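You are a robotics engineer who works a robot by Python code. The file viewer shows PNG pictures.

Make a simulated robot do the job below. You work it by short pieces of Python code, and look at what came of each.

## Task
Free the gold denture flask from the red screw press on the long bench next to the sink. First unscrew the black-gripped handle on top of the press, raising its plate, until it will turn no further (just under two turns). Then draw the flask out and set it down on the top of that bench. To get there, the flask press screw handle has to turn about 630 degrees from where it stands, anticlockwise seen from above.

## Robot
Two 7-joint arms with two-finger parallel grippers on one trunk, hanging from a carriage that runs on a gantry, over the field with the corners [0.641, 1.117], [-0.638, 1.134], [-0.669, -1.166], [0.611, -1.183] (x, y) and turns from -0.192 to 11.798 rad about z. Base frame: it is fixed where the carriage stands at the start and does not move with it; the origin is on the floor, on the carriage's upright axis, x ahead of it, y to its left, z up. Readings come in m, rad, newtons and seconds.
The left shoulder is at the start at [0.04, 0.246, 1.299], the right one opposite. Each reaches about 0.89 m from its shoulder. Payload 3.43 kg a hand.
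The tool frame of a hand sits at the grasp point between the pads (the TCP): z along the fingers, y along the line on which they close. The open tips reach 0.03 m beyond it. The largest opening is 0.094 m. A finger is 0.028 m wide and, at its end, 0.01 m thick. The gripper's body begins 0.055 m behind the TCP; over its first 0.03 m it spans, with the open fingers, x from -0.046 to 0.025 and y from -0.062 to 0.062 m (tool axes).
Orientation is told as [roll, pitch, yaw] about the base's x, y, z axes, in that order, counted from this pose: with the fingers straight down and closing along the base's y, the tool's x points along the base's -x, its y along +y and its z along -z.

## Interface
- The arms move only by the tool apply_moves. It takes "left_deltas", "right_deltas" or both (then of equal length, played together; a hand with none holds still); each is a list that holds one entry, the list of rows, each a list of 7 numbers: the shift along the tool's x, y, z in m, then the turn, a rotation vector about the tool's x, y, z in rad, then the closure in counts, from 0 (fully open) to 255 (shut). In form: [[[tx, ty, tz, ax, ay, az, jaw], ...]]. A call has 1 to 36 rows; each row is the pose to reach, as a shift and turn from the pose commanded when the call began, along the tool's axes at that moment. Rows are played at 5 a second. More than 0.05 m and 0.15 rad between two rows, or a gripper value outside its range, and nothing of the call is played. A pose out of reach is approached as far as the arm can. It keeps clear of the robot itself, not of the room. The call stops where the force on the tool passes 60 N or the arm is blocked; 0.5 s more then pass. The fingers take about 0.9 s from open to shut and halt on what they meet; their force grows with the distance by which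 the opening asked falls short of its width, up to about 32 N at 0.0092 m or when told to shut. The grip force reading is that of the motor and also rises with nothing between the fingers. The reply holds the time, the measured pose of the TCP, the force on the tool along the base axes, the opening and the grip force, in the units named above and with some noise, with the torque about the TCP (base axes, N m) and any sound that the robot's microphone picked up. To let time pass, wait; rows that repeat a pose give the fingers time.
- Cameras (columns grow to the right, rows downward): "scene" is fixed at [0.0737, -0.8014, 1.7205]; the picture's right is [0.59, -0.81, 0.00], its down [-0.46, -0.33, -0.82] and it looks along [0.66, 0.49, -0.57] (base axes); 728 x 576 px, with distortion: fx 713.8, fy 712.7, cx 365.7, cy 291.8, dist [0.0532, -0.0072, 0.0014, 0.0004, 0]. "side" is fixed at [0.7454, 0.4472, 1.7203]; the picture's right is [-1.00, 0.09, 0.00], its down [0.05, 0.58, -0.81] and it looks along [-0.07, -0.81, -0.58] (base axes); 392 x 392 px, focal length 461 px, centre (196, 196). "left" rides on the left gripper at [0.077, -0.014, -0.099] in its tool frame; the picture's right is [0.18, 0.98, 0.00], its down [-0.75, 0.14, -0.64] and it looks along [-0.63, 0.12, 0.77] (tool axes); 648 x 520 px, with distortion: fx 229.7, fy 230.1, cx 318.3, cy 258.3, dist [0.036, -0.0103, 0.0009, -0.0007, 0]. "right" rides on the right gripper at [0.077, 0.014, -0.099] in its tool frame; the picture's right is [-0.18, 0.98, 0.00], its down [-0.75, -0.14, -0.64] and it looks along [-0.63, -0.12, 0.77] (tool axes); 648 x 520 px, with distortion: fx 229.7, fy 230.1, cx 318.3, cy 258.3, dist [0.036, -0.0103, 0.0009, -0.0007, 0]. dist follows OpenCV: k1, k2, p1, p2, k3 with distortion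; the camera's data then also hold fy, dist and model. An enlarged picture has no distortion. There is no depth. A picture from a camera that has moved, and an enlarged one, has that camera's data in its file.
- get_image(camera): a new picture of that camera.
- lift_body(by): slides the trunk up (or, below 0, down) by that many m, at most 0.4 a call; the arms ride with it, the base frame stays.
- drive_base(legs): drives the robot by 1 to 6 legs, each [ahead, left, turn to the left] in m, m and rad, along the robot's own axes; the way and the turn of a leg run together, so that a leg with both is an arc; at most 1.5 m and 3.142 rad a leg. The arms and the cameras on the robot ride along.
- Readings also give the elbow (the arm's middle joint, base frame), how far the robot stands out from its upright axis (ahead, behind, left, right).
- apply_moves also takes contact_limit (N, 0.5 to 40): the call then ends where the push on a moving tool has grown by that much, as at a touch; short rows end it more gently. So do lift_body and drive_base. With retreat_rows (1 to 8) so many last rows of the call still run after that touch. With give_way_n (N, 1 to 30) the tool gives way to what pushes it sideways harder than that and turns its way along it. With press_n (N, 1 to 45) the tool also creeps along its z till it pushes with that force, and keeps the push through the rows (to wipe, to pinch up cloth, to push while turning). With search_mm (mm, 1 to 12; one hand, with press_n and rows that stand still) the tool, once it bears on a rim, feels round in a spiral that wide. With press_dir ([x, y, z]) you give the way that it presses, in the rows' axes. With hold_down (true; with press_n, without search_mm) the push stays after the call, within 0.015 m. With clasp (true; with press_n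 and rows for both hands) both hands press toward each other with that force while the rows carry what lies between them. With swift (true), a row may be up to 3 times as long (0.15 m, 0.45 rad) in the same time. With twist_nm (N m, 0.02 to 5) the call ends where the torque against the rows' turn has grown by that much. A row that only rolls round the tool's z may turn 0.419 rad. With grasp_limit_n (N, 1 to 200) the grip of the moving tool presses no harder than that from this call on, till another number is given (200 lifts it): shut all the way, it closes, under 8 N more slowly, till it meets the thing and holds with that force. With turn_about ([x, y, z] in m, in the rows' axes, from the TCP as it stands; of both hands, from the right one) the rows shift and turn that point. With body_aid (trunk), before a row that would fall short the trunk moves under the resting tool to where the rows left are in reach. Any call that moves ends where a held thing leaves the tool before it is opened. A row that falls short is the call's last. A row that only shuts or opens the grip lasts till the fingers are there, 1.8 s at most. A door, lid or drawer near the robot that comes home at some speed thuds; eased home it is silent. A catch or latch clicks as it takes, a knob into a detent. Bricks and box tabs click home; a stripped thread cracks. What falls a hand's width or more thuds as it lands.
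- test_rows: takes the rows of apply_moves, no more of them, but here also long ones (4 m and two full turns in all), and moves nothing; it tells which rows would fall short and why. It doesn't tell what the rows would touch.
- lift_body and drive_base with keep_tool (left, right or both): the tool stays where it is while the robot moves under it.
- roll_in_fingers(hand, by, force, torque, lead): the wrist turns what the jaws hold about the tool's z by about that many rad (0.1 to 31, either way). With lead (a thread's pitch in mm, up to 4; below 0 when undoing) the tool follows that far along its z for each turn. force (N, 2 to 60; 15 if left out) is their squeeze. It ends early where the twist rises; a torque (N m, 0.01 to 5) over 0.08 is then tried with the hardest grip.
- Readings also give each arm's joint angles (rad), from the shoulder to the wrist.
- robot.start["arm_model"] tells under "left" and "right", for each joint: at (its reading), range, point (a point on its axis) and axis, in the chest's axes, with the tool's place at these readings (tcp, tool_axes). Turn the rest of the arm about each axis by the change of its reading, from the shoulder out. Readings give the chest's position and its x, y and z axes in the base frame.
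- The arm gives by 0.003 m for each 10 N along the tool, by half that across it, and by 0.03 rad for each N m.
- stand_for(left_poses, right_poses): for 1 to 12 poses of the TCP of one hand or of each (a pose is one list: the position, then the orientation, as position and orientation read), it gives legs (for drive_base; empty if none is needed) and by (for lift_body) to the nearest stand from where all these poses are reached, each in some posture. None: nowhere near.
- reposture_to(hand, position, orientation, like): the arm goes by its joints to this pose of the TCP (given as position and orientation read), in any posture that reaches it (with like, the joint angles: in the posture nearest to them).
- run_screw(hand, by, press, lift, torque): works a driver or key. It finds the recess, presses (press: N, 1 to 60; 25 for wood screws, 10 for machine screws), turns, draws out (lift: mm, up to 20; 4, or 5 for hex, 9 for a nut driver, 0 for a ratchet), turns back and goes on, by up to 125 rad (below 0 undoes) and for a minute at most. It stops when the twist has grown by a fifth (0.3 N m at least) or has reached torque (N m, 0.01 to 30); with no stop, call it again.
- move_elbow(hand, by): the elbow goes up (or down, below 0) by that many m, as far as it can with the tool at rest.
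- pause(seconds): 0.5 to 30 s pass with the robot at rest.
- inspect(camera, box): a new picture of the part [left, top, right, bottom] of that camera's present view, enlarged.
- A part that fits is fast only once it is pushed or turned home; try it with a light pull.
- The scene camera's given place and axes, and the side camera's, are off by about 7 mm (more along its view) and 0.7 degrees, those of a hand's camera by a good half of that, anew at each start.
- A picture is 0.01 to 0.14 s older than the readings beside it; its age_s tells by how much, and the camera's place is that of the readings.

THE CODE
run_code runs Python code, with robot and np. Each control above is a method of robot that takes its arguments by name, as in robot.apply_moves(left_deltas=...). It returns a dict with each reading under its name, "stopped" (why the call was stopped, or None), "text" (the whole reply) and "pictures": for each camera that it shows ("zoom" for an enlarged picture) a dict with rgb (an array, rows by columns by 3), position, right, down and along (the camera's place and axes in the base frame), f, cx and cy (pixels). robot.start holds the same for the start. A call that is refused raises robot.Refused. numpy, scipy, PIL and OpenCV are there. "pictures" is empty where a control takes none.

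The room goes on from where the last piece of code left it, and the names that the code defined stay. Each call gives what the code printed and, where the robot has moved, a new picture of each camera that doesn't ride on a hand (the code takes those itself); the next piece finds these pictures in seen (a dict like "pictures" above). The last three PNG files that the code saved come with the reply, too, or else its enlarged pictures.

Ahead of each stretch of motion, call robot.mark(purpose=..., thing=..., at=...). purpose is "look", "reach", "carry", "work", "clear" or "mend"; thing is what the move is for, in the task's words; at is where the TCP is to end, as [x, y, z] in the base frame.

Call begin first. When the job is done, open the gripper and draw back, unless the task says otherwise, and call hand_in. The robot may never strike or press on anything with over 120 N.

Request:
begin()

```text
The code runs in /workdir/runs/start0.
clock: 0.0
left_position: [0.5341, -0.0152, 1.3309]
left_orientation: [0.0, -0.001, 0.001]
left_force: [1.2, -0.2, -0.3]
left_moment: [0.01, 0.02, -0.01]
left_width: 0.0939
left_finger_force: 0.1
left_joint angles: [2.423, -0.295, -2.381, 0.888, -1.459, 1.269, 2.445]
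left_elbow: [0.2707, 0.1265, 1.526]
right_position: [0.2973, -0.3553, 1.3465]
right_orientation: [0.0, 0.001, 0.001]
right_force: [-0.6, 0.1, 0.5]
right_moment: [0.01, 0.0, 0.01]
right_width: 0.094
right_finger_force: 0.0
right_joint angles: [0.227, 2.475, 0.328, 2.149, -1.415, 1.042, 2.29]
right_elbow: [0.0103, -0.4502, 1.57]
trunk travel left (down, up): [-0.692, 0.089]
robot x, y, heading: [-0.0014, 0.001, 0.002]
stands out: [0.589, 0.094, 0.318, 0.529]
chest position: [-0.0006, -0.0, 1.2998]
chest axes: [[1.0, 0.0, 0.0], [0.0, 1.0, 0.0], [0.0, 0.0, 1.0]]
at 0 s; pictures: scene, side
```

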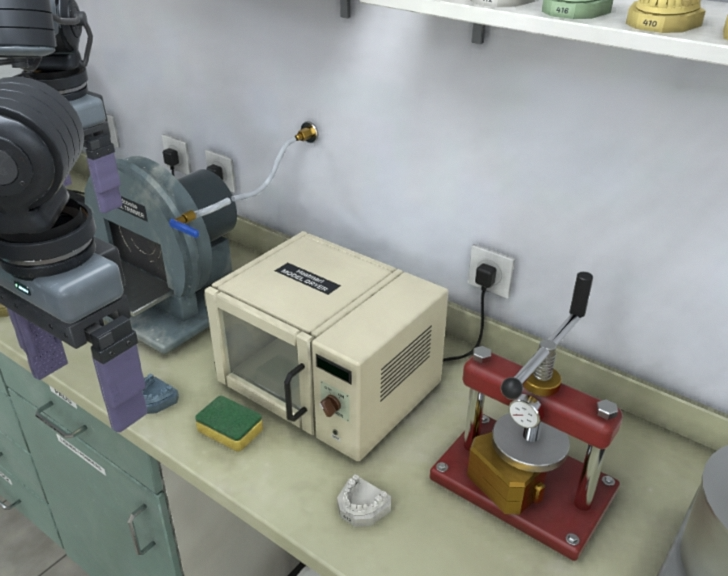

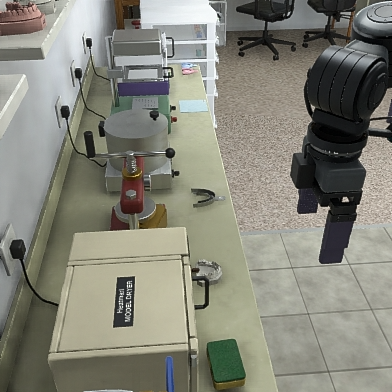

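```python
from PIL import Image
print(robot.start.keys())
print(robot.start['arm_model'])
for k,p in robot.start['pictures'].items():
    print(k,{a:b for a,b in p.items() if a!='rgb'})
z1=robot.inspect(camera='scene',box=[410,250,660,570])['pictures']['zoom']
z2=robot.inspect(camera='side',box=[70,115,200,245])['pictures']['zoom']
for z in (z1,z2): print({a:b for a,b in z.items() if a!='rgb'}, z['rgb'].shape)
```

```text
dict_keys(['stopped', 'text', 'clock', 'left_position', 'left_orientation', 'left_force', 'left_moment', 'left_width', 'left_finger_force', 'left_joint angles', 'left_elbow', 'right_position', 'right_orientation', 'right_force', 'right_moment', 'right_width', 'right_finger_force', 'right_joint angles', 'right_elbow', 'trunk travel left (down, up)', 'robot x, y, heading', 'stands out', 'chest position', 'chest axes', 'pictures', 'arm_model'])
{'left': {'at': [2.42217, -0.29426, -2.3808, 0.88767, -1.45997, 1.26816, 2.44538], 'range': [[-1.15192, 2.96706], [-0.40143, 2.56563], [-2.56563, 2.56563], [0.03491, 2.51327], [-1.46608, 1.46608], [-2.00713, 2.00713], [-3.00197, 3.00197]], 'point': [[0.04, 0.1732, 0.0], [0.04, 0.2462, 0.0], [0.1041, 0.2167, 0.0732], [0.2666, 0.1273, 0.2243], [0.477, -0.0634, 0.2449], [0.5343, -0.0156, 0.2216], [0.5343, -0.0156, 0.1666]], 'axis': [[0.0, -1.0, 0.0], [-0.7522, 0.0, 0.659], [-0.6306, 0.2901, -0.7198], [0.6571, 0.6932, -0.2963], [-0.2285, -0.1914, -0.9545], [-0.6413, 0.7673, -0.0004], [-0.0003, 0.0003, 1.0]], 'slides': [False, False, False, False, False, False, False], 'tcp': [0.5344, -0.0157, 0.0316], 'tool_axes': [[-1.0, 0.0001, -0.0003], [0.0001, 1.0, -0.0003], [0.0003, -0.0003, -1.0]]}, 'right': {'at': [0.22654, 2.47488, 0.32795, 2.14902, -1.41564, 1.04196, 2.289], 'range': [[-1.15192, 2.96706], [-0.40143, 2.56563],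 [-2.56563, 2.56563], [0.03491, 2.51327], [-1.46608, 1.46608], [-2.00713, 2.00713], [-3.00197, 3.00197]], 'point': [[0.04, -0.1732, 0.0], [0.04, -0.2462, 0.0], [0.0221, -0.309, 0.0779], [0.0076, -0.4478, 0.2722], [0.2534, -0.304, 0.2771], [0.2978, -0.3548, 0.2377], [0.2978, -0.3548, 0.1827]], 'axis': [[0.0, -1.0, 0.0], [-0.9744, 0.0, -0.2246], [-0.1765, -0.6184, 0.7658], [-0.4454, 0.744, 0.4981], [0.3319, -0.3795, 0.8636], [0.7527, 0.6584, 0.0], [0.0003, -0.0004, -1.0]], 'slides': [False, False, False, False, False, False, False], 'tcp': [0.2979, -0.3548, 0.0477], 'tool_axes': [[-1.0, -0.0004, -0.0003], [-0.0004, 1.0, -0.0004], [0.0003, -0.0004, -1.0]]}}
scene {'position': array([ 0.0737, -0.8014,  1.7205]), 'right': array([ 0.5914, -0.8064,  0.    ]), 'down': array([-0.4564, -0.3347, -0.8244]), 'along': array([ 0.6648,  0.4876, -0.566 ]), 'f': 713.8, 'cx': 365.7, 'cy': 291.8, 'fy': 712.7, 'dist': array([ 0.0532, -0.0072,  0.0014,  0.0004,  0.    ]), 'model': 'radial', 'age_s': 0.036}
right {'position': array([ 0.2209, -0.3395,  1.4464]), 'right': array([ 0.1834,  0.9831, -0.002 ]), 'down': array([ 0.7532, -0.1393,  0.6428]), 'along': array([ 0.6316, -0.1194, -0.766 ]), 'f': 229.7, 'cx': 318.3, 'cy': 258.3, 'fy': 230.1, 'dist': array([ 0.036 , -0.0103,  0.0009, -0.0007,  0.    ]), 'model': 'radial', 'age_s': 0.039}
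left {'position': array([ 0.4559, -0.0293,  1.4294]), 'right': array([-0.185 ,  0.9827, -0.0013]), 'down': array([0.7533, 0.1427, 0.642 ]), 'along': array([ 0.6312,  0.1178, -0.7666]), 'f': 229.7, 'cx': 318.3, 'cy': 258.3, 'fy': 230.1, 'dist': array([ 0.036 , -0.0103,  0.0009, -0.0007,  0.    ]), 'model': 'radial', 'age_s': 0.048}
side {'position': array([0.7454, 0.4472, 1.7203]), 'right': array([-0.9958,  0.0921,  0.    ]), 'down': array([ 0.0538,  0.5815, -0.8117]), 'along': array([-0.0747, -0.8083, -0.584 ]), 'f': 460.9, 'cx': 196.0, 'cy': 196.0, 'age_s': 0.04}
{'position': array([ 0.0737, -0.8014,  1.7205]), 'right': array([ 0.5914, -0.8064,  0.    ]), 'down': array([-0.4564, -0.3347, -0.8244]), 'along': array([ 0.6648,  0.4876, -0.566 ]), 'f': 1290.8, 'cx': 62.1, 'cy': 75.6, 'age_s': 0.036} (575, 728, 3)
{'position': array([0.7454, 0.4472, 1.7203]), 'right': array([-0.9958,  0.0921,  0.    ]), 'down': array([ 0.0538,  0.5815, -0.8117]), 'along': array([-0.0747, -0.8083, -0.584 ]), 'f': 1389.7, 'cx': 379.9, 'cy': 244.2, 'age_s': 0.04} (392, 392, 3)
at 0 s; pictures: 002_zoom.png, 003_zoom.png
```

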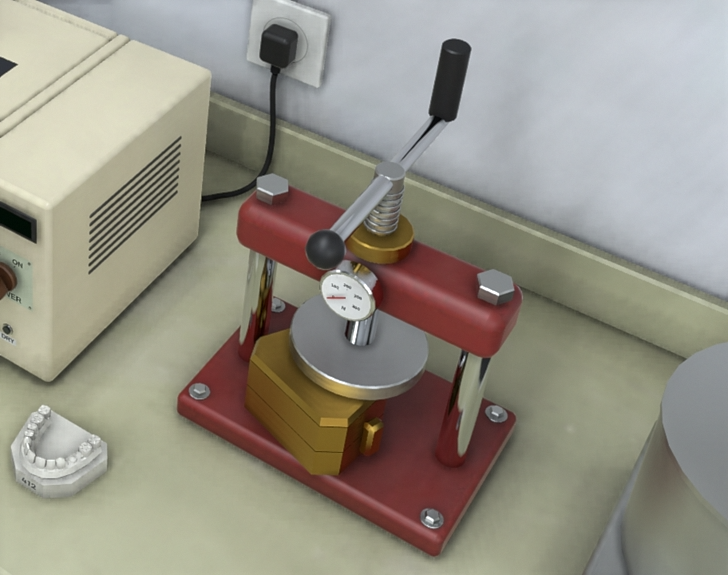

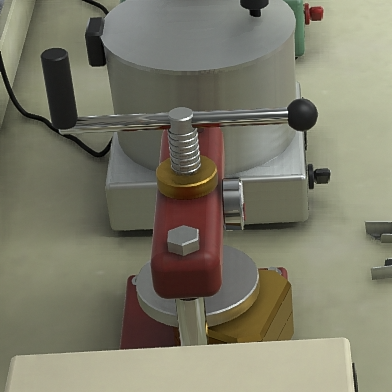

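```python
import cv2
from scipy.spatial.transform import Rotation as Rot
np.set_printoptions(precision=4,suppress=True)
def ray(p,u,v):
    x=(u-p['cx'])/p['f']; y=(v-p['cy'])/p.get('fy',p['f'])
    if 'dist' in p:
        K=np.array([[p['f'],0,p['cx']],[0,p.get('fy',p['f']),p['cy']],[0,0,1]])
        x,y=cv2.undistortPoints(np.array([[[u,v]]],float),K,np.array(p['dist'],float))[0,0]
    d=np.array(p['right'])*x+np.array(p['down'])*y+np.array(p['along'])
    return np.array(p['position']),d/np.linalg.norm(d)
def tri(*obs):
    A=np.zeros((3,3));b=np.zeros(3);rs=[]
    for p,u,v in obs:
        o,d=ray(p,u,v);M=np.eye(3)-np.outer(d,d);A+=M;b+=M@o;rs.append((o,M))
    X=np.linalg.solve(A,b)
    return X,[round(float(np.linalg.norm(M@(X-o))),4) for o,M in rs]
def onz(p,u,v,z):
    o,d=ray(p,u,v);return o+d*(z-o[2])/d[2]
def proj(p,X):
    r=np.array(X)-np.array(p['position'])
    z=r@p['along'];x=r@p['right']/z;y=r@p['down']/z
    if 'dist' in p:
        k1,k2,p1,p2,k3=p['dist'];r2=x*x+y*y;s=1+k1*r2+k2*r2*r2+k3*r2**3
        x,y=x*s+2*p1*x*y+p2*(r2+2*x*x),y*s+p1*(r2+2*y*y)+2*p2*x*y
    return np.array([p['cx']+p['f']*x,p['cy']+p.get('fy',p['f'])*y])
for n,a,b in [('griptop',(456,47),(54,53)),('gripbot',(443,114),(64,124)),('ball',(325,249),(303,114)),('screwtop',(390,169),(181,114)),('boltL',(272,184),(183,235))]:
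    print(n,tri((z1,*a),(z2,*b)))
Image.fromarray(robot.start['pictures']['right']['rgb']).save('r0.png')
Image.fromarray(robot.start['pictures']['left']['rgb']).save('l0.png')
z3=robot.inspect(camera='scene',box=[455,400,600,530])['pictures']['zoom']
Image.fromarray(z3['rgb']).save('z3.png')
```

```text
griptop (array([ 0.91  , -0.5608,  1.1916]), [0.0059, 0.0059])
gripbot (array([ 0.9112, -0.5607,  1.1271]), [0.0048, 0.0048])
ball (array([ 0.7136, -0.5583,  1.1281]), [0.0046, 0.0046])
screwtop (array([ 0.8147, -0.5589,  1.133 ]), [0.0045, 0.0045])
boltL (array([ 0.8153, -0.4678,  1.0745]), [0.0049, 0.0049])
at 0 s; pictures: r0.png, l0.png, z3.png
```

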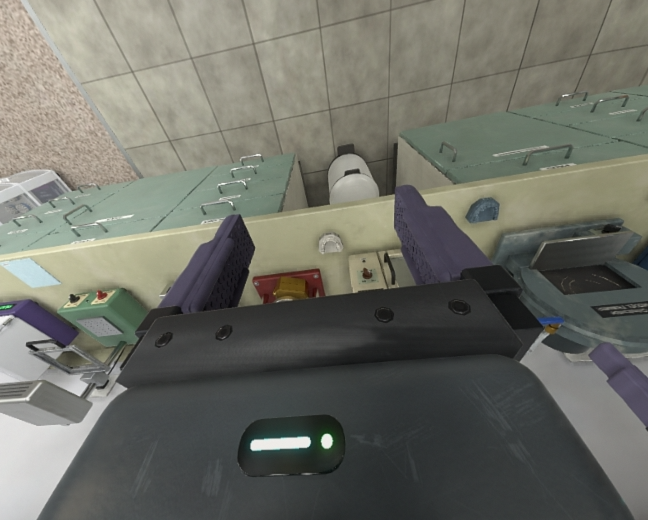

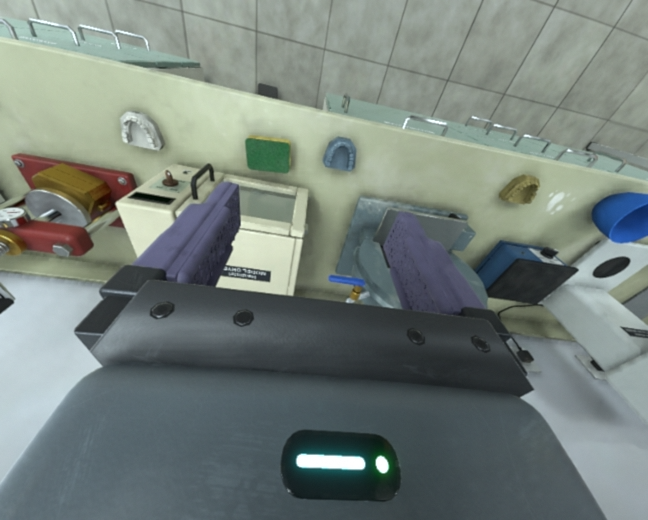

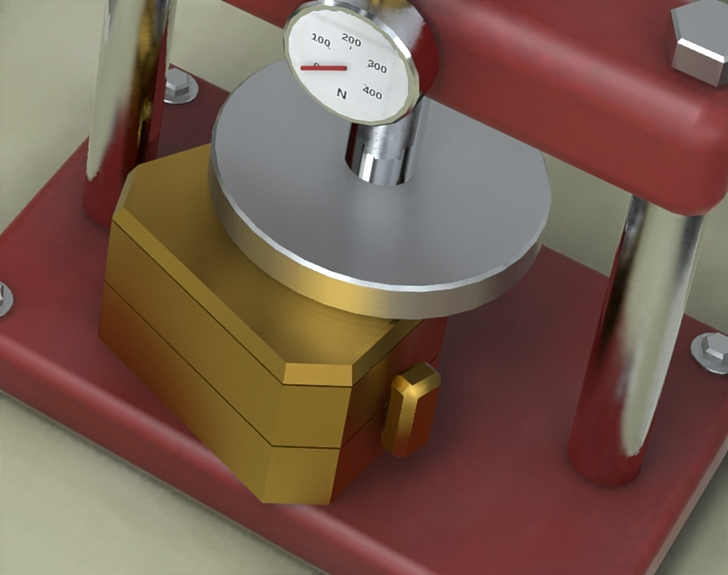

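```python
S=robot.start['pictures']
Image.fromarray(S['side']['rgb']).resize((1176,1176),Image.LANCZOS).save('side3.png')
z4=robot.inspect(camera='left',box=[0,130,170,330])['pictures']['zoom']
Image.fromarray(z4['rgb']).save('z4.png')
z5=robot.inspect(camera='right',box=[235,215,365,320])['pictures']['zoom']
Image.fromarray(z5['rgb']).save('z5.png')
```

```text
at 0 s; pictures: side3.png, z4.png, z5.png
```

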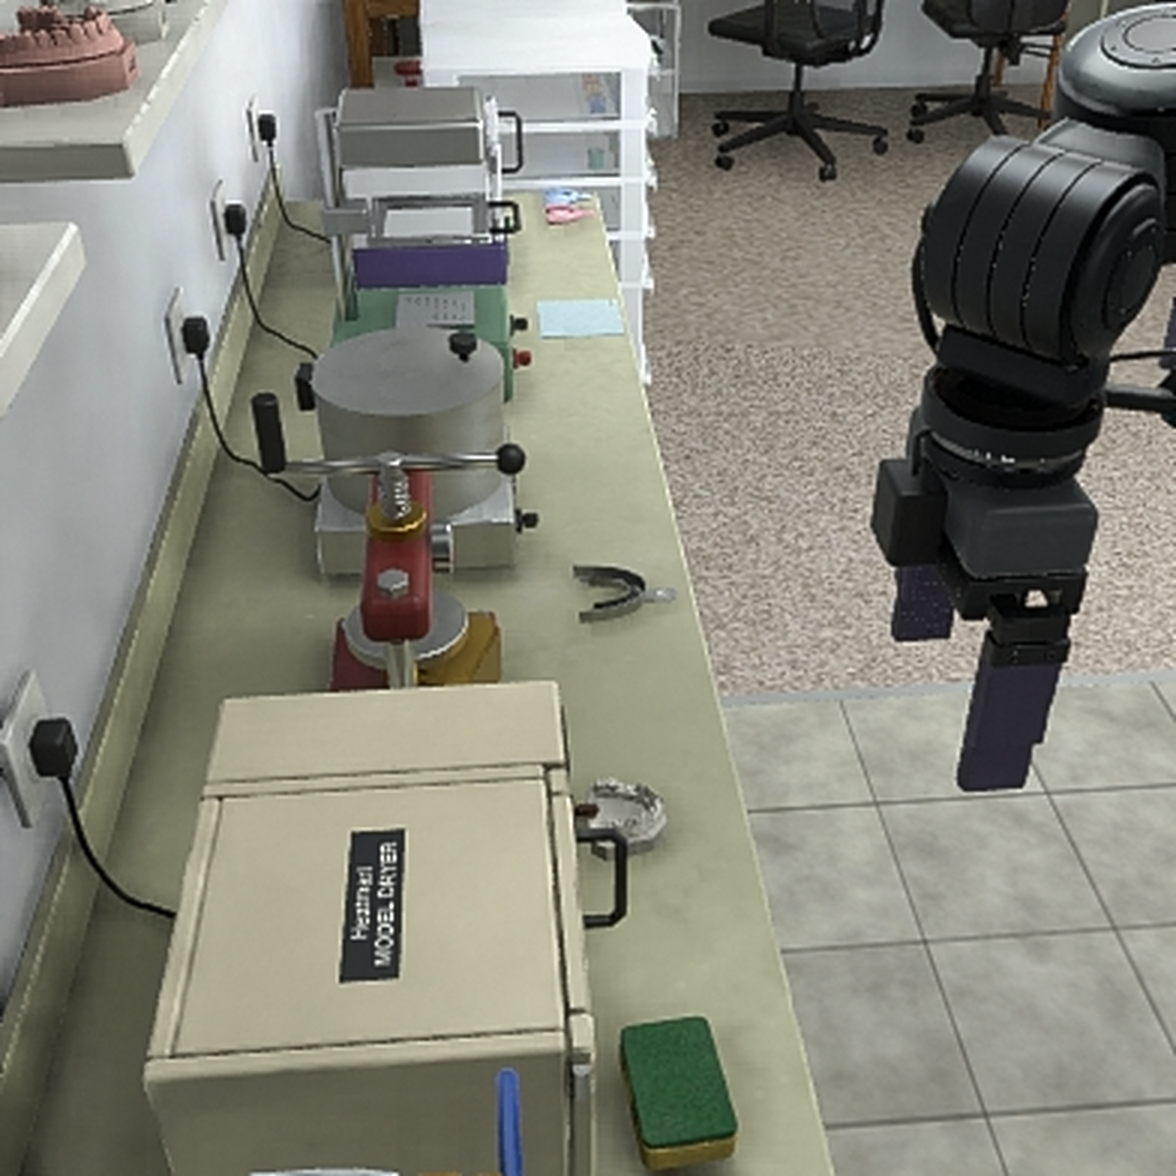

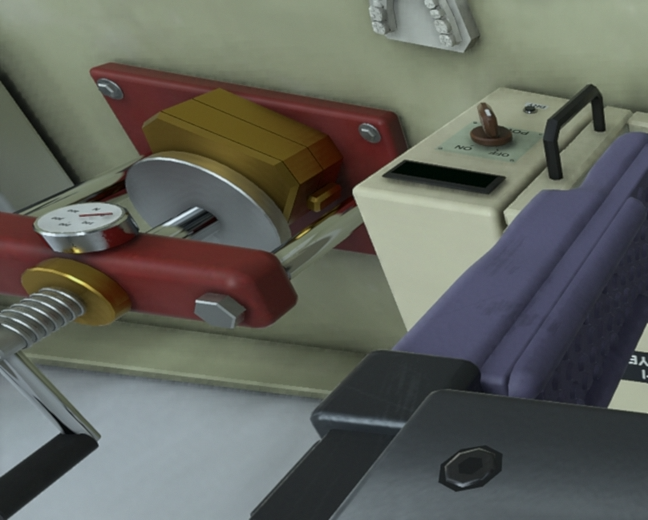

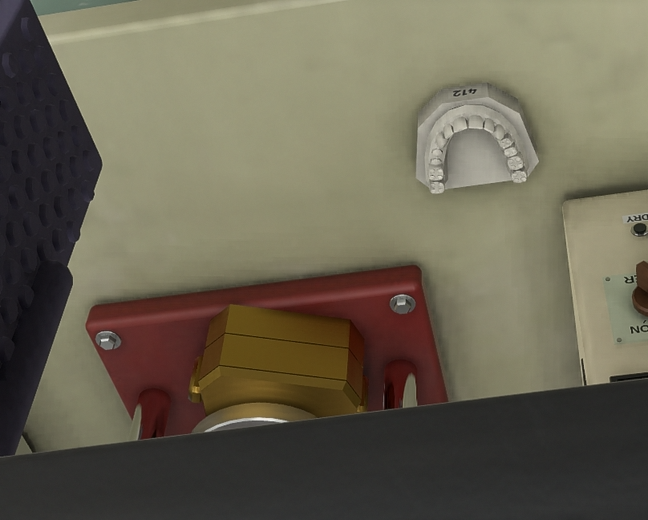

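```python
P={'boltFL':[(z1,199,390),(z4,369,132),(z5,402,303)],
'boltFR':[(z1,432,517),(z4,109,89),(z5,107,341)],
'topL':[(z1,272,184),(z2,183,235),(z4,215,313)],
'gauge':[(z1,346,297),(z4,80,216)],
'fRb':[(z3,264,502),(z5,230,305),(z4,219,88)],
'fRm':[(z3,272,446),(z5,225,333),(z4,194,98)],
'fRt':[(z3,283,384),(z5,219,366)],
'fLb':[(z3,99,334),(z5,350,320),(z4,327,135)],
'fLm':[(z3,105,281),(z5,349,349),(z4,307,147)],
'fLt':[(z3,112,219),(z5,346,380),(z4,283,160)],
'dryerBot':[(z1,48,380),(z5,564,201),(z4,503,88)],
}
for k,v in P.items(): print(k,tri(*v))
sc,sd=S['scene'],S['side']
print('plug',tri((sc,485,275),(sd,54/3,748/3)))
print('dryer top corner',tri((sc,360,365),(sd,558/3,683/3)))
print('dryer top back corner',tri((sc,447,290),(sd,220/3,700/3)))
for u,v in [(362,1),(728,62),(728,47),(478,42),(345,16)]:
    o,d=ray(sc,u,v)
    print((u,v),[ (o+d*(x-o[0])/d[0]) for x in (0.85,0.9,0.95,1.05)])
for u,v in [(128,143),(133,177),(215,0),(75,224),(84,262),(0,360)]:
    o,d=ray(sd,u/3,v/3)
    print((u,v),[ (o+d*(x-o[0])/d[0]) for x in (0.85,0.9,0.95)])
```

```text
boltFL (array([ 0.7554, -0.4492,  0.8823]), [0.0062, 0.001, 0.0054])
boltFR (array([ 0.7545, -0.6605,  0.8819]), [0.0078, 0.0026, 0.0057])
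topL (array([ 0.8181, -0.465 ,  1.0737]), [0.0057, 0.0057, 0.0045])
gauge (array([ 0.7738, -0.5558,  1.0352]), [0.0042, 0.0042])
fRb (array([ 0.737 , -0.5663,  0.8803]), [0.0076, 0.0058, 0.0019])
fRm (array([ 0.7369, -0.5658,  0.907 ]), [0.0072, 0.006, 0.0016])
fRt (array([ 0.7324, -0.566 ,  0.9406]), [0.0064, 0.0064])
fLb (array([ 0.7654, -0.4884,  0.8813]), [0.0072, 0.0058, 0.0015])
fLm (array([ 0.7658, -0.4881,  0.9078]), [0.0076, 0.0063, 0.0014])
fLt (array([ 0.7653, -0.488 ,  0.9367]), [0.0067, 0.0058, 0.0012])
dryerBot (array([ 0.6996, -0.3301,  0.8651]), [0.0052, 0.0056, 0.001])
plug (array([ 1.0645, -0.3425,  1.0264]), [0.0046, 0.0046])
dryer top corner (array([ 0.6933, -0.339 ,  1.0658]), [0.002, 0.002])
dryer top back corner (array([ 0.9365, -0.3392,  1.0642]), [0.0062, 0.0062])
(362, 1) [array([ 0.85  , -0.2261,  1.5079]), array([ 0.9   , -0.1891,  1.4942]), array([ 0.95  , -0.152 ,  1.4805]), array([ 1.05  , -0.0779,  1.4531])]
(728, 62) [array([ 0.85  , -0.6668,  1.5067]), array([ 0.9   , -0.6581,  1.4929]), array([ 0.95  , -0.6494,  1.4791]), array([ 1.05  , -0.6321,  1.4516])]
(728, 47) [array([ 0.85  , -0.6629,  1.5202]), array([ 0.9   , -0.654 ,  1.5073]), array([ 0.95  , -0.6451,  1.4944]), array([ 1.05  , -0.6272,  1.4686])]
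(478, 42) [array([ 0.85  , -0.3962,  1.4842]), array([ 0.9   , -0.3701,  1.469 ]), array([ 0.95  , -0.344 ,  1.4538]), array([ 1.05  , -0.2918,  1.4234])]
(345, 16) [array([ 0.85  , -0.1983,  1.4858]), array([ 0.9   , -0.1594,  1.4707]), array([ 0.95  , -0.1206,  1.4556]), array([ 1.05  , -0.0429,  1.4253])]
(128, 143) [array([ 0.85  , -0.0014,  1.5792]), array([ 0.9   , -0.2158,  1.5118]), array([ 0.95  , -0.4302,  1.4443])]
(133, 177) [array([0.85  , 0.0008, 1.569 ]), array([ 0.9   , -0.2126,  1.4967]), array([ 0.95  , -0.426 ,  1.4244])]
(215, 0) [array([ 0.85  , -0.2135,  1.5743]), array([ 0.9   , -0.5293,  1.5044]), array([ 0.95  , -0.8451,  1.4346])]
(75, 224) [array([0.85  , 0.0761, 1.5823]), array([ 0.9   , -0.1013,  1.5163]), array([ 0.95  , -0.2787,  1.4503])]
(84, 262) [array([0.85  , 0.0756, 1.5713]), array([ 0.9  , -0.102,  1.5  ]), array([ 0.95  , -0.2796,  1.4288])]
(0, 360) [array([0.85  , 0.1569, 1.5818]), array([0.9   , 0.0181, 1.5156]), array([ 0.95  , -0.1206,  1.4493])]
at 0 s; pictures: none, as the robot has not moved
```

```python
for n,(u,v),z in [('fRb',(264,502),.88),('fR2b',(331,503),.88),('fLb',(99,334),.88),('fRm',(272,446),.908),('fR2m',(341,447),.908),('fLm',(105,281),.908),('R3m',(440,358),.908),('fRt',(283,384),.936),('fR2t',(351,385),.936),('fLt',(112,219),.936),('fL2t',(127,177),.936),('topL2',(137,167),.941),('topL3',(209,145),.941),('topR3',(419,319),.941),('topR2',(351,365),.941),('topR1',(285,364),.941),('topL1',(125,205),.941),('lugtop',(416,374),.925),('colR',(604,462),.88),('colL',(118,205),.88)]:
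    print(n,onz(z3,u,v,z))
z6=robot.inspect(camera='left',box=[20,150,130,235])['pictures']['zoom']
z7=robot.inspect(camera='side',box=[105,175,175,245])['pictures']['zoom']
z8=robot.inspect(camera='scene',box=[500,255,640,375])['pictures']['zoom']
Image.fromarray(z6['rgb']).resize((1296,1040),Image.LANCZOS).save('z6.png')
Image.fromarray(z7['rgb']).resize((784,784),Image.LANCZOS).save('z7.png')
Image.fromarray(z8['rgb']).save('z8.png')
```

```text
fRb [ 0.7276 -0.5676  0.88  ]
fR2b [ 0.7401 -0.5852  0.88  ]
fLb [ 0.7572 -0.4899  0.88  ]
fRm [ 0.7269 -0.5674  0.908 ]
fR2m [ 0.7395 -0.5852  0.908 ]
fLm [ 0.7557 -0.4906  0.908 ]
R3m [ 0.7915 -0.5952  0.908 ]
fRt [ 0.7281 -0.5671  0.936 ]
fR2t [ 0.7403 -0.5844  0.936 ]
fLt [ 0.7571 -0.4898  0.936 ]
fL2t [ 0.7766 -0.4845  0.936 ]
topL2 [ 0.7781 -0.487   0.941 ]
topL3 [ 0.8014 -0.5017  0.941 ]
topR3 [ 0.7731 -0.5914  0.941 ]
topR2 [ 0.7433 -0.5823  0.941 ]
topR1 [ 0.7314 -0.5655  0.941 ]
topL1 [ 0.7607 -0.4922  0.941 ]
lugtop [ 0.7659 -0.5961  0.925 ]
colR [ 0.8077 -0.6498  0.88  ]
colL [ 0.813 -0.466  0.88 ]
at 0 s; pictures: z6.png, z7.png, z8.png
```

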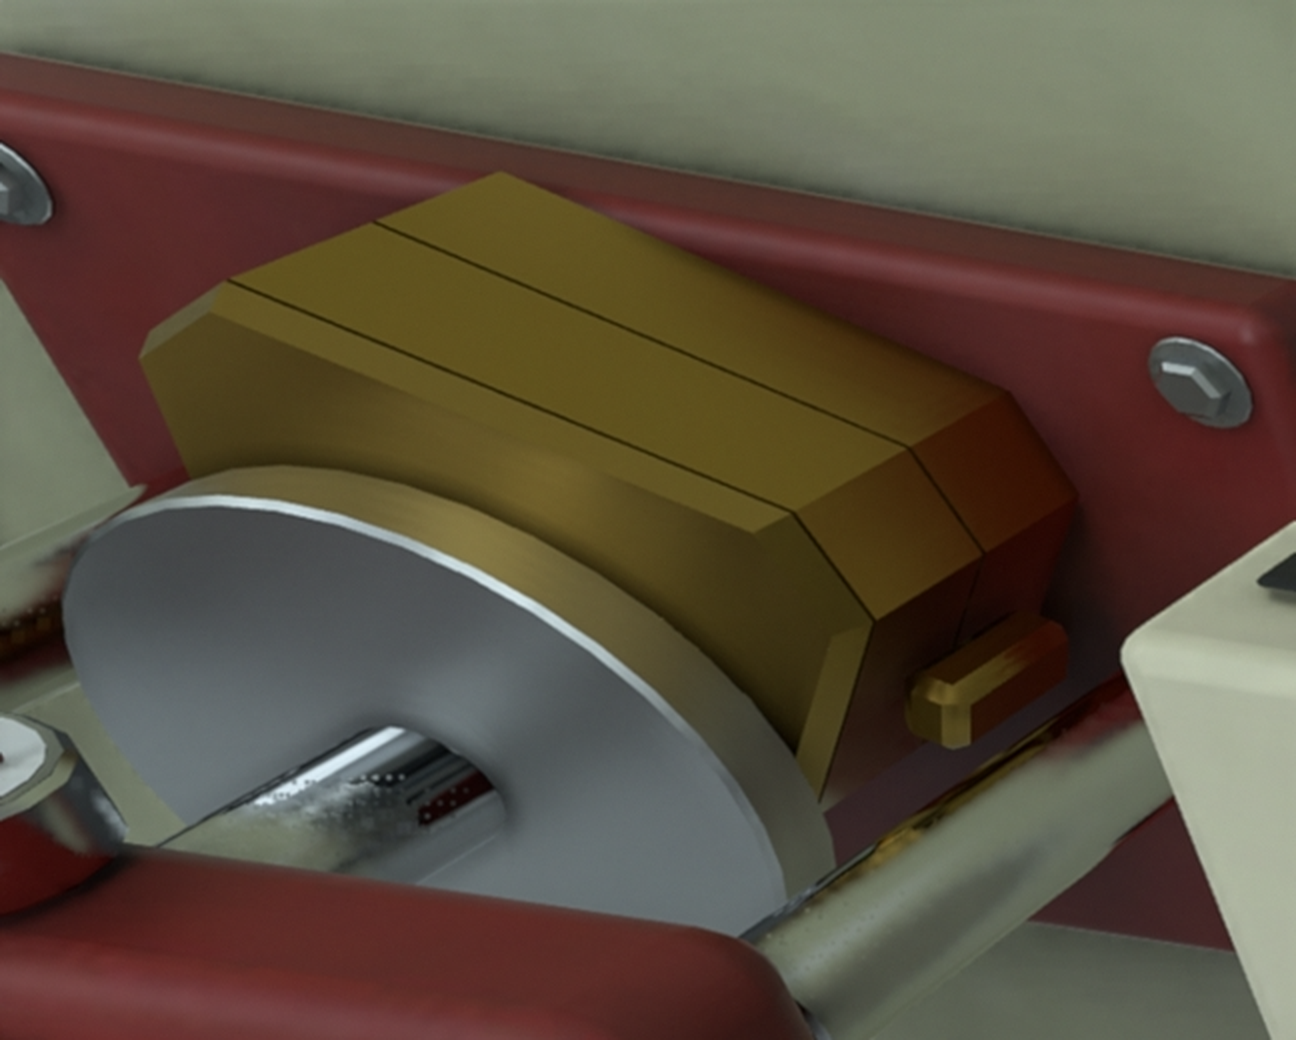

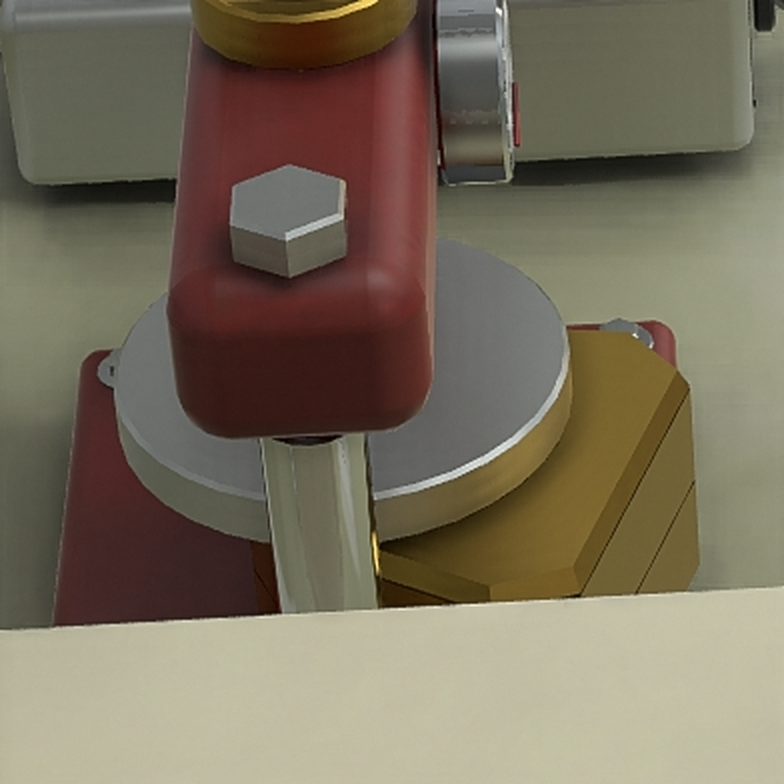

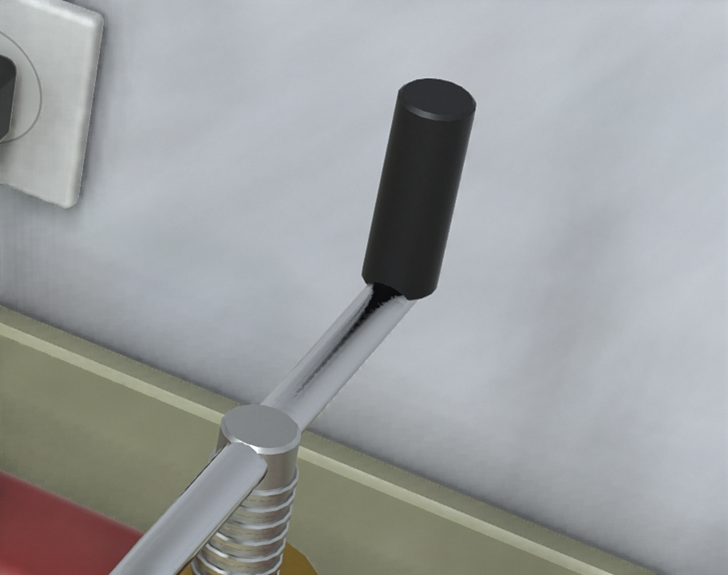

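```python
from scipy.optimize import least_squares
for z,c in [(z1,'scene'),(z3,'scene'),(z8,'scene'),(sc,'scene'),(z2,'side'),(z7,'side'),(sd,'side'),(z4,'left'),(z6,'left'),(z5,'right')]: z['cam']=c
def h(u,v): return ((u+.5)/2-.5,(v+.5)/2-.5)
P={'boltFL':[(z1,199,390),(z6,*h(1198,386)),(z5,402,304)],
'boltFR':[(z1,432,517),(z4,108,90),(z5,107,342)],
'topL':[(z1,272,183),(z7,*h(288,201)),(z4,215,313)],
'gauge':[(z1,346,297),(z4,80,216)],
'fRb':[(z3,264,502),(z5,230,305),(z6,*h(500,171))],
'fRm':[(z3,272,446),(z5,225,333),(z6,*h(374,222)),(z7,*h(695,482))],
'fRt':[(z3,283,384),(z5,219,366),(z6,*h(229,279)),(z7,*h(690,389))],
'fLb':[(z3,99,334),(z5,350,320),(z6,*h(1006,391))],
'fLm':[(z3,105,281),(z5,349,349),(z6,*h(909,447))],
'fLt':[(z3,112,219),(z5,346,380),(z6,*h(795,512))],
'topR1':[(z3,285,364),(z6,*h(211,312)),(z7,*h(673,372))],
'topR2':[(z3,351,365),(z6,*h(139,357)),(z7,*h(630,333))],
'topL1':[(z3,125,205),(z6,*h(756,533)),(z7,*h(576,569))],
'topL2':[(z3,137,167),(z6,*h(833,637)),(z7,*h(490,586))],
'griptop':[(z8,437,99),(z2,54,53)],
'ball':[(z1,325,249),(z2,303,114)],
'screwtop':[(z8,261,427),(z2,181,114)],
'dryerBot':[(z1,48,380),(z5,564,201),(z4,503,88)],
'plug':[(sc,485,275),(sd,54/3,748/3)],
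}
def corr(p,c):
    q=dict(p);B=np.array([p['right'],p['down'],p['along']]).T
    B2=B@Rot.from_rotvec(c[3:]).as_matrix()
    q['position']=np.array(p['position'])+B@c[:3];q['right'],q['down'],q['along']=B2.T
    return q
cams=['scene','side','left','right']
def BA(P,known=[]):
    names=list(P);X0=np.concatenate([np.zeros(24)]+[tri(*P[n])[0] for n in names])
    def res(x):
        C={c:x[6*i:6*i+6] for i,c in enumerate(cams)};r=[]
        for c in cams:
            s=1 if c in('scene','side') else .55
            r+=list(C[c][:3]/(np.array([.004,.004,.007])*s))+list(C[c][3:]/(.007*s))
        for i,n in enumerate(names):
            for p,u,v in P[n]:
                X=x[24+3*i:27+3*i];d=np.linalg.norm(X-p['position'])
                r+=list((proj(corr(p,C[p['cam']]),X)-[u,v])/p['f']*d/(.0007 if n not in('plug','dryerBot') else .003))
        for X,p,u,v in known:
            d=np.linalg.norm(X-p['position'])
            r+=list((proj(corr(p,C[p['cam']]),X)-[u,v])/p['f']*d/.0012)
        return np.array(r)
    s=least_squares(res,X0,loss='soft_l1')
    return {c:s.x[6*i:6*i+6] for i,c in enumerate(cams)},{n:s.x[24+3*i:27+3*i] for i,n in enumerate(names)},s
C,X,s=BA(P);print(s.cost,len(s.fun));print(C)
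for n in X: print(n,X[n])
cc=lambda p:corr(p,C[p['cam']])
zm=(X['fRm'][2]+X['fLm'][2])/2
e1=X['fLm']-X['fRm'];e1[2]=0;e1/=np.linalg.norm(e1);e2=np.array([e1[1],-e1[0],0]);o=(X['fLm']+X['fRm'])/2
for n,p,uv in [('R2',z3,(341,447)),('R3',z3,(440,358)),('L2',z6,h(985,552)),('rearL',z7,h(255,570)),('rearL b',z7,h(272,600))]:
    Y=onz(cc(p),*uv,zm);print(n,Y,(Y-o)@e1,(Y-o)@e2)
```

```text
11.046334984853537 132
{'scene': array([ 0.0004, -0.0016,  0.0002,  0.0059, -0.0017, -0.0102]), 'side': array([ 0.0007,  0.0022,  0.0023, -0.0024, -0.0016,  0.002 ]), 'left': array([-0.0003,  0.0013, -0.0023, -0.    , -0.0016,  0.0027]), 'right': array([-0.0001, -0.0012,  0.001 ,  0.0027,  0.0003, -0.0006])}
boltFL [ 0.7544 -0.4479  0.8879]
boltFR [ 0.7532 -0.6581  0.8883]
topL [ 0.8185 -0.4613  1.0776]
gauge [ 0.7723 -0.5534  1.0433]
fRb [ 0.7352 -0.5644  0.8858]
fRm [ 0.7348 -0.564   0.9133]
fRt [ 0.7348 -0.564   0.9424]
fLb [ 0.7636 -0.4867  0.8865]
fLm [ 0.7636 -0.4866  0.9133]
fLt [ 0.7635 -0.4865  0.9422]
topR1 [ 0.7379 -0.5631  0.9487]
topR2 [ 0.7488 -0.5796  0.9491]
topL1 [ 0.765  -0.4891  0.9489]
topL2 [ 0.7842 -0.4838  0.9491]
griptop [ 0.9128 -0.5541  1.1951]
ball [ 0.7179 -0.5523  1.1294]
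screwtop [ 0.8182 -0.553   1.1349]
dryerBot [ 0.698  -0.3294  0.87  ]
plug [ 1.0655 -0.3354  1.0323]
R2 [ 0.7477 -0.5818  0.9133] -0.05345861673387068 0.0182702773072479
R3 [ 0.8004 -0.5913  0.9133] -0.04401564015894809 0.07094101577118139
L2 [ 0.784  -0.4807  0.9133] 0.053931676761329574 0.01708218102766167
rearL [ 0.8431 -0.5396  0.9133] 0.01933075291326605 0.09298584574219772
rearL b [ 0.8387 -0.5277  0.9133] 0.02890765182772107 0.08471688775404404
at 0 s; pictures: none, as the robot has not moved
```

```python
AM=robot.start['arm_model']
def fk(hand,q):
    m=AM[hand];R=np.eye(3);t=np.zeros(3);pts=[];axs=[]
    for i in range(7):
        p=np.array(m['point'][i]);a=np.array(m['axis'][i]);a=a/np.linalg.norm(a)
        pts.append(R@p+t);axs.append(R@a)
        Ri=Rot.from_rotvec(a*(q[i]-m['at'][i])).as_matrix()
        t=R@(p-Ri@p)+t;R=R@Ri
    return R@np.array(m['tcp'])+t,R@np.array(m['tool_axes']).T,np.array(pts),np.array(axs)
R0=np.diag([-1.,1,-1])
def o2R(o): return Rot.from_euler('xyz',o).as_matrix()@R0
def R2o(R): return Rot.from_matrix(R@R0.T).as_euler('xyz')
def ik(hand,p,R,q0,n=60,mid=0.0):
    q=np.array(q0,float);rg=np.array(AM[hand]['range'])
    for i in range(n):
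        t,Rt,pts,axs=fk(hand,q)
        e=np.r_[p-t,0.3*Rot.from_matrix(R@Rt.T).as_rotvec()]
        if np.linalg.norm(e)<2e-4 and (mid==0 or i>n//2): break
        J=np.vstack([np.cross(axs,t-pts).T,0.3*axs.T])
        w=np.ones(7)
        for k in range(3):
            Jw=J*w;Ji=Jw.T@np.linalg.inv(Jw@Jw.T+1e-5*np.eye(6))
            dq=Ji@e
            if mid:
                u=(q-rg.mean(1))/(rg[:,1]-rg[:,0])*2
                dq+=w*((np.eye(7)-Ji@Jw)@(-mid*u**5))
            dq*=min(1,0.3/(abs(dq).max()+1e-9))
            bad=((q+dq<rg[:,0])|(q+dq>rg[:,1]))&(w>0)
            if not bad.any():break
            w[bad]=0
        q=np.clip(q+dq,rg[:,0],rg[:,1])
    return q,np.linalg.norm(e)
for hnd in('left','right'):
    t,R,pts,axs=fk(hnd,np.zeros(7));print(hnd,t,'\n',R,'\n',pts,'\n',axs)
rng=np.random.default_rng(0)
for hnd,base in[('left',[.3,-.55,1.3]),('left',[.3,-.55,1.15]),('right',[.3,-.55,1.3])]:
    rg=np.array(AM[hnd]['range']);print(hnd,base)
    for k in range(8):
        q0=robot.start[hnd+'_joint angles'] if k==0 else rng.uniform(rg[:,0],rg[:,1])
        q,e=ik(hnd,np.array([.913,-.554,1.18])-base,R0,q0,mid=.1)
        if e<2e-3:
            pts=fk(hnd,q)[2]+base;print(k,q.round(2),'elbow',pts[3].round(2),'j5',pts[4].round(2))
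```

```text
left [ 0.0401  0.2461 -0.89  ] 
 [[-1.      0.      0.    ]
 [ 0.      1.     -0.0001]
 [-0.     -0.0001 -1.    ]] 
 [[ 0.04    0.1732  0.    ]
 [ 0.04    0.2462  0.    ]
 [ 0.04    0.2462 -0.1017]
 [ 0.0713  0.2461 -0.3389]
 [ 0.0401  0.2461 -0.6218]
 [ 0.0401  0.2462 -0.7   ]
 [ 0.0401  0.2462 -0.755 ]] 
 [[ 0.     -1.      0.    ]
 [ 1.      0.     -0.    ]
 [ 0.      0.0001  1.    ]
 [-0.     -1.      0.0001]
 [ 1.     -0.      0.0001]
 [ 0.     -1.      0.0001]
 [-0.      0.0001  1.    ]]
right [ 0.0401 -0.2462 -0.8901] 
 [[-1.      0.0001 -0.0001]
 [ 0.0001  1.     -0.0001]
 [ 0.0001 -0.0001 -1.    ]] 
 [[ 0.04   -0.1732  0.    ]
 [ 0.04   -0.2462  0.    ]
 [ 0.0401 -0.2463 -0.1016]
 [ 0.0712 -0.2463 -0.3388]
 [ 0.04   -0.2462 -0.6219]
 [ 0.04   -0.2462 -0.7001]
 [ 0.04   -0.2462 -0.7551]] 
 [[ 0.     -1.      0.    ]
 [-1.      0.     -0.    ]
 [ 0.     -0.     -1.    ]
 [-0.     -1.      0.    ]
 [-1.      0.0001 -0.    ]
 [-0.     -1.      0.0001]
 [-0.0001 -0.0001 -1.    ]]
left [0.3, -0.55, 1.3]
0 [ 2.05 -0.28 -2.39  0.72 -1.28  1.01  2.53] elbow [ 0.63 -0.42  1.43] j5 [ 0.86 -0.59  1.41]
left [0.3, -0.55, 1.15]
right [0.3, -0.55, 1.3]
5 [ 2.05 -0.26 -2.35  0.74 -1.31  0.97  2.51] elbow [ 0.64 -0.69  1.43] j5 [ 0.86 -0.52  1.41]
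at 0 s; pictures: none, as the robot has not moved
```

```python
f1=robot.inspect(camera='scene',box=[0,260,200,440])['pictures']['zoom']
f2=robot.inspect(camera='side',box=[255,135,392,272])['pictures']['zoom']
f3=robot.inspect(camera='scene',box=[30,60,190,220])['pictures']['zoom']
f1['cam']=f3['cam']='scene';f2['cam']='side'
def overlay(p,pts,fn,k=1):
    im=cv2.resize(np.ascontiguousarray(p['rgb']),None,fx=k,fy=k,interpolation=cv2.INTER_CUBIC)
    q=cc(p) if 'cam' in p else p
    for Y in pts:
        u,v=(proj(q,Y)+.5)*k-.5
        if abs(u)<5000 and abs(v)<5000: cv2.circle(im,(int(round(u)),int(round(v))),2,(0,255,0),-1)
    Image.fromarray(im).save(fn)
def tips(r,hnd):
    p=np.array(r[hnd+'_position']);R=o2R(r[hnd+'_orientation']);w=r[hnd+'_width']/2
    return [p+R@np.array([x,s*(w+t),.03]) for s in(-1,1) for x in(-.014,.014) for t in(0,.01)]
T=tips(robot.start,'left')+tips(robot.start,'right')
overlay(f1,T,'f1.png');overlay(f2,T,'f2.png',2);overlay(f3,T,'f3.png')
```

```text
at 0 s; pictures: f1.png, f2.png, f3.png
```

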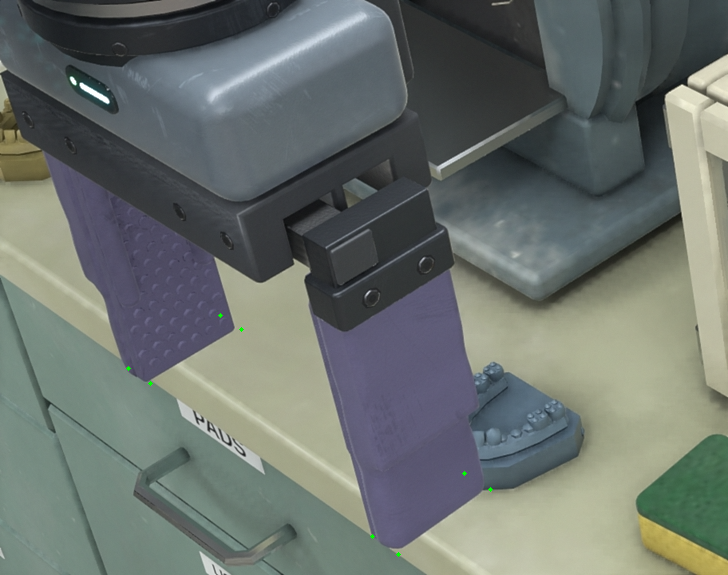

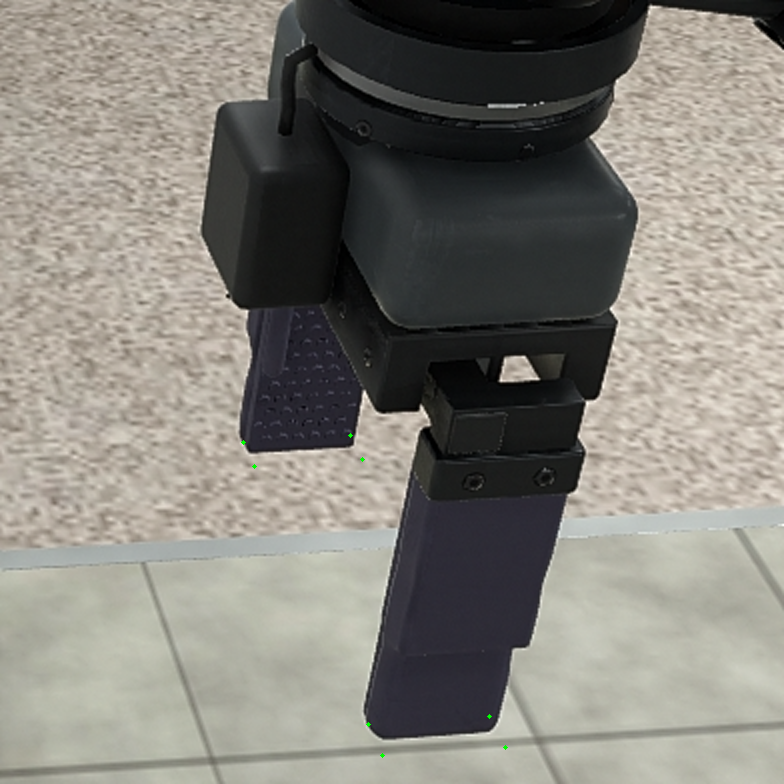

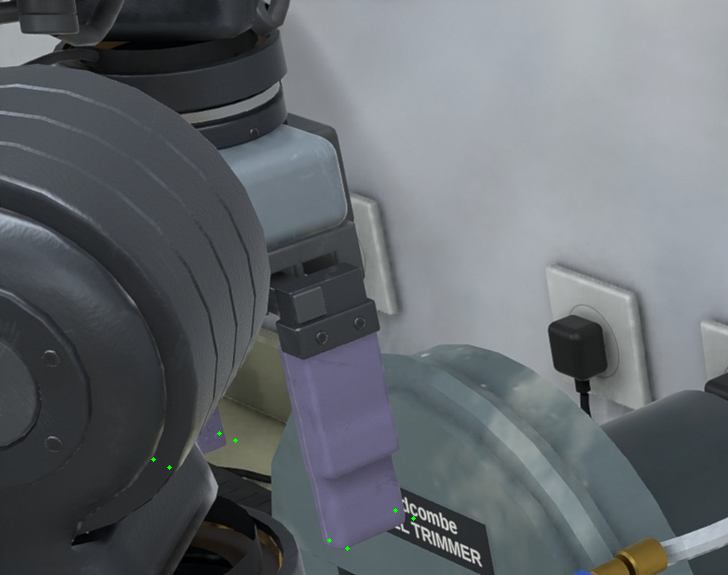

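```python
def tp(r,hnd,v): return np.array(r[hnd+'_position'])+o2R(r[hnd+'_orientation'])@np.array(v)
st=robot.start
known=[(tp(st,'right',[0,.047,.03]),f1,190,356),(tp(st,'left',[0,-.047,.03]),f2,*h(303,450))]
C,X,s=BA(P,known);print(s.cost,C)
for n in('griptop','screwtop','ball','fRm','fLm','fRb','topL','dryerBot'):print(n,X[n])
def ori(yaw,tilt,roll=0):
    # tilt: fingers lean forward from straight down
    return Rot.from_euler('z',yaw,degrees=True).as_matrix()@Rot.from_euler('y',-tilt,degrees=True).as_matrix()@R0@Rot.from_euler('z',roll,degrees=True).as_matrix()
def margin(hnd,q):
    rg=np.array(AM[hnd]['range']);return min((q-rg[:,0]).min(),(rg[:,1]-q).min())
def sols(hnd,p,R,base,n=10):
    rg=np.array(AM[hnd]['range']);out=[]
    for k in range(n):
        q0=st[hnd+'_joint angles'] if k==0 else rng.uniform(rg[:,0],rg[:,1])
        q,e=ik(hnd,np.array(p)-base,R,q0,mid=.1)
        if e<2e-3 and not any(np.abs(q-o[1]).max()<.4 for o in out): out.append((k,q))
    for k,q in out: print('   ',k,q.round(2),'m %.2f'%margin(hnd,q),'elbow',(fk(hnd,q)[2][3]+base).round(2))
for base in([.15,-.55,1.3],[.25,-.55,1.3]):
  for hnd,p,yaw in(('left',[.77,-.47,.94],-5),('right',[.78,-.61,.94],10)):
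    for roll in(0,180):
        print(base,hnd,roll);sols(hnd,p,ori(yaw,50,roll),np.array(base))
```

```text
11.903869921572749 {'scene': array([ 0.0011, -0.0016,  0.0021,  0.0049, -0.0016, -0.0084]), 'side': array([ 0.002 ,  0.0056,  0.0005, -0.0011, -0.0028,  0.003 ]), 'left': array([-0.    ,  0.001 , -0.0012,  0.0002, -0.0011,  0.0033]), 'right': array([-0.0001, -0.0014,  0.0018,  0.0037,  0.0006, -0.0004])}
griptop [ 0.9134 -0.5545  1.1933]
screwtop [ 0.8187 -0.5533  1.1331]
ball [ 0.7182 -0.5524  1.1277]
fRm [ 0.7354 -0.564   0.9112]
fLm [ 0.7642 -0.4865  0.9112]
fRb [ 0.7357 -0.5643  0.8837]
topL [ 0.8192 -0.4614  1.0755]
dryerBot [ 0.6987 -0.3291  0.8679]
[0.15, -0.55, 1.3] left 0
    0 [ 1.27  0.51 -1.73  1.63 -0.54 -0.93  2.13] m 0.84 elbow [ 0.49 -0.16  1.2 ]
    1 [ 0.58  0.42 -0.92  1.66 -0.1  -1.1   1.02] m 0.82 elbow [ 0.38 -0.19  1.04]
[0.15, -0.55, 1.3] left 180
    0 [ 0.2  -0.23 -0.3   1.63  0.53 -0.95  2.74] m 0.17 elbow [ 0.29 -0.39  0.99]
    1 [ 1.63  0.33 -2.22  1.63 -0.54 -0.78 -0.52] m 0.34 elbow [ 0.52 -0.22  1.3 ]
[0.15, -0.55, 1.3] right 0
    3 [ 1.18  0.5  -1.6   1.59 -0.46 -0.88  1.9 ] m 0.90 elbow [ 0.48 -0.93  1.18]
    6 [ 0.36  0.12 -0.57  1.61  0.13 -1.04  0.33] m 0.52 elbow [ 0.33 -0.82  0.99]
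    9 [ 0.26 -0.12 -0.37  1.6   0.33 -0.99 -0.15] m 0.28 elbow [ 0.3  -0.74  0.98]
[0.15, -0.55, 1.3] right 180
    1 [ 1.39  0.45 -1.88  1.58 -0.48 -0.81 -0.97] m 0.68 elbow [ 0.5  -0.92  1.23]
    3 [ 0.86  0.49 -1.21  1.59 -0.37 -0.97 -1.67] m 0.89 elbow [ 0.44 -0.93  1.1 ]
    6 [ 0.22 -0.34 -0.19  1.59  0.43 -0.93  2.63] m 0.06 elbow [ 0.29 -0.68  1.  ]
[0.25, -0.55, 1.3] left 0
    0 [ 1.15  0.62 -1.67  1.95 -0.59 -1.18  2.16] m 0.56 elbow [ 0.56 -0.13  1.18]
    4 [ 0.02 -0.   -0.58  1.94  0.76 -1.02 -0.33] m 0.40 elbow [ 0.32 -0.32  0.96]
    5 [ 0.32  0.43 -0.96  1.96  0.55 -1.19  0.42] m 0.56 elbow [ 0.41 -0.19  1.  ]
[0.25, -0.55, 1.3] left 180
    0 [-0.05 -0.17 -0.46  1.94  0.74 -0.96  2.61] m 0.23 elbow [ 0.3  -0.37  0.97]
    2 [ 1.54  0.44 -2.1   1.94 -0.75 -1.05 -0.41] m 0.47 elbow [ 0.61 -0.19  1.27]
    3 [ 1.14  0.62 -1.66  1.95 -0.58 -1.18 -0.99] m 0.56 elbow [ 0.55 -0.13  1.17]
    4 [ 0.62  0.62 -1.22  1.97  0.06 -1.25 -1.97] m 0.54 elbow [ 0.47 -0.13  1.07]
[0.25, -0.55, 1.3] right 0
    5 [ 0.6   0.58 -1.15  1.93 -0.06 -1.18  1.16] m 0.58 elbow [ 0.47 -0.96  1.06]
    8 [-0.   -0.1  -0.49  1.91  0.59 -1.01 -0.38] m 0.30 elbow [ 0.32 -0.75  0.96]
[0.25, -0.55, 1.3] right 180
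    3 [ 0.31  0.4  -0.89  1.93  0.29 -1.16 -2.61] m 0.40 elbow [ 0.41 -0.91  1.  ]
    5 [ 0.83  0.62 -1.36  1.93 -0.28 -1.16 -1.58] m 0.59 elbow [ 0.51 -0.97  1.11]
at 0 s; pictures: none, as the robot has not moved
```

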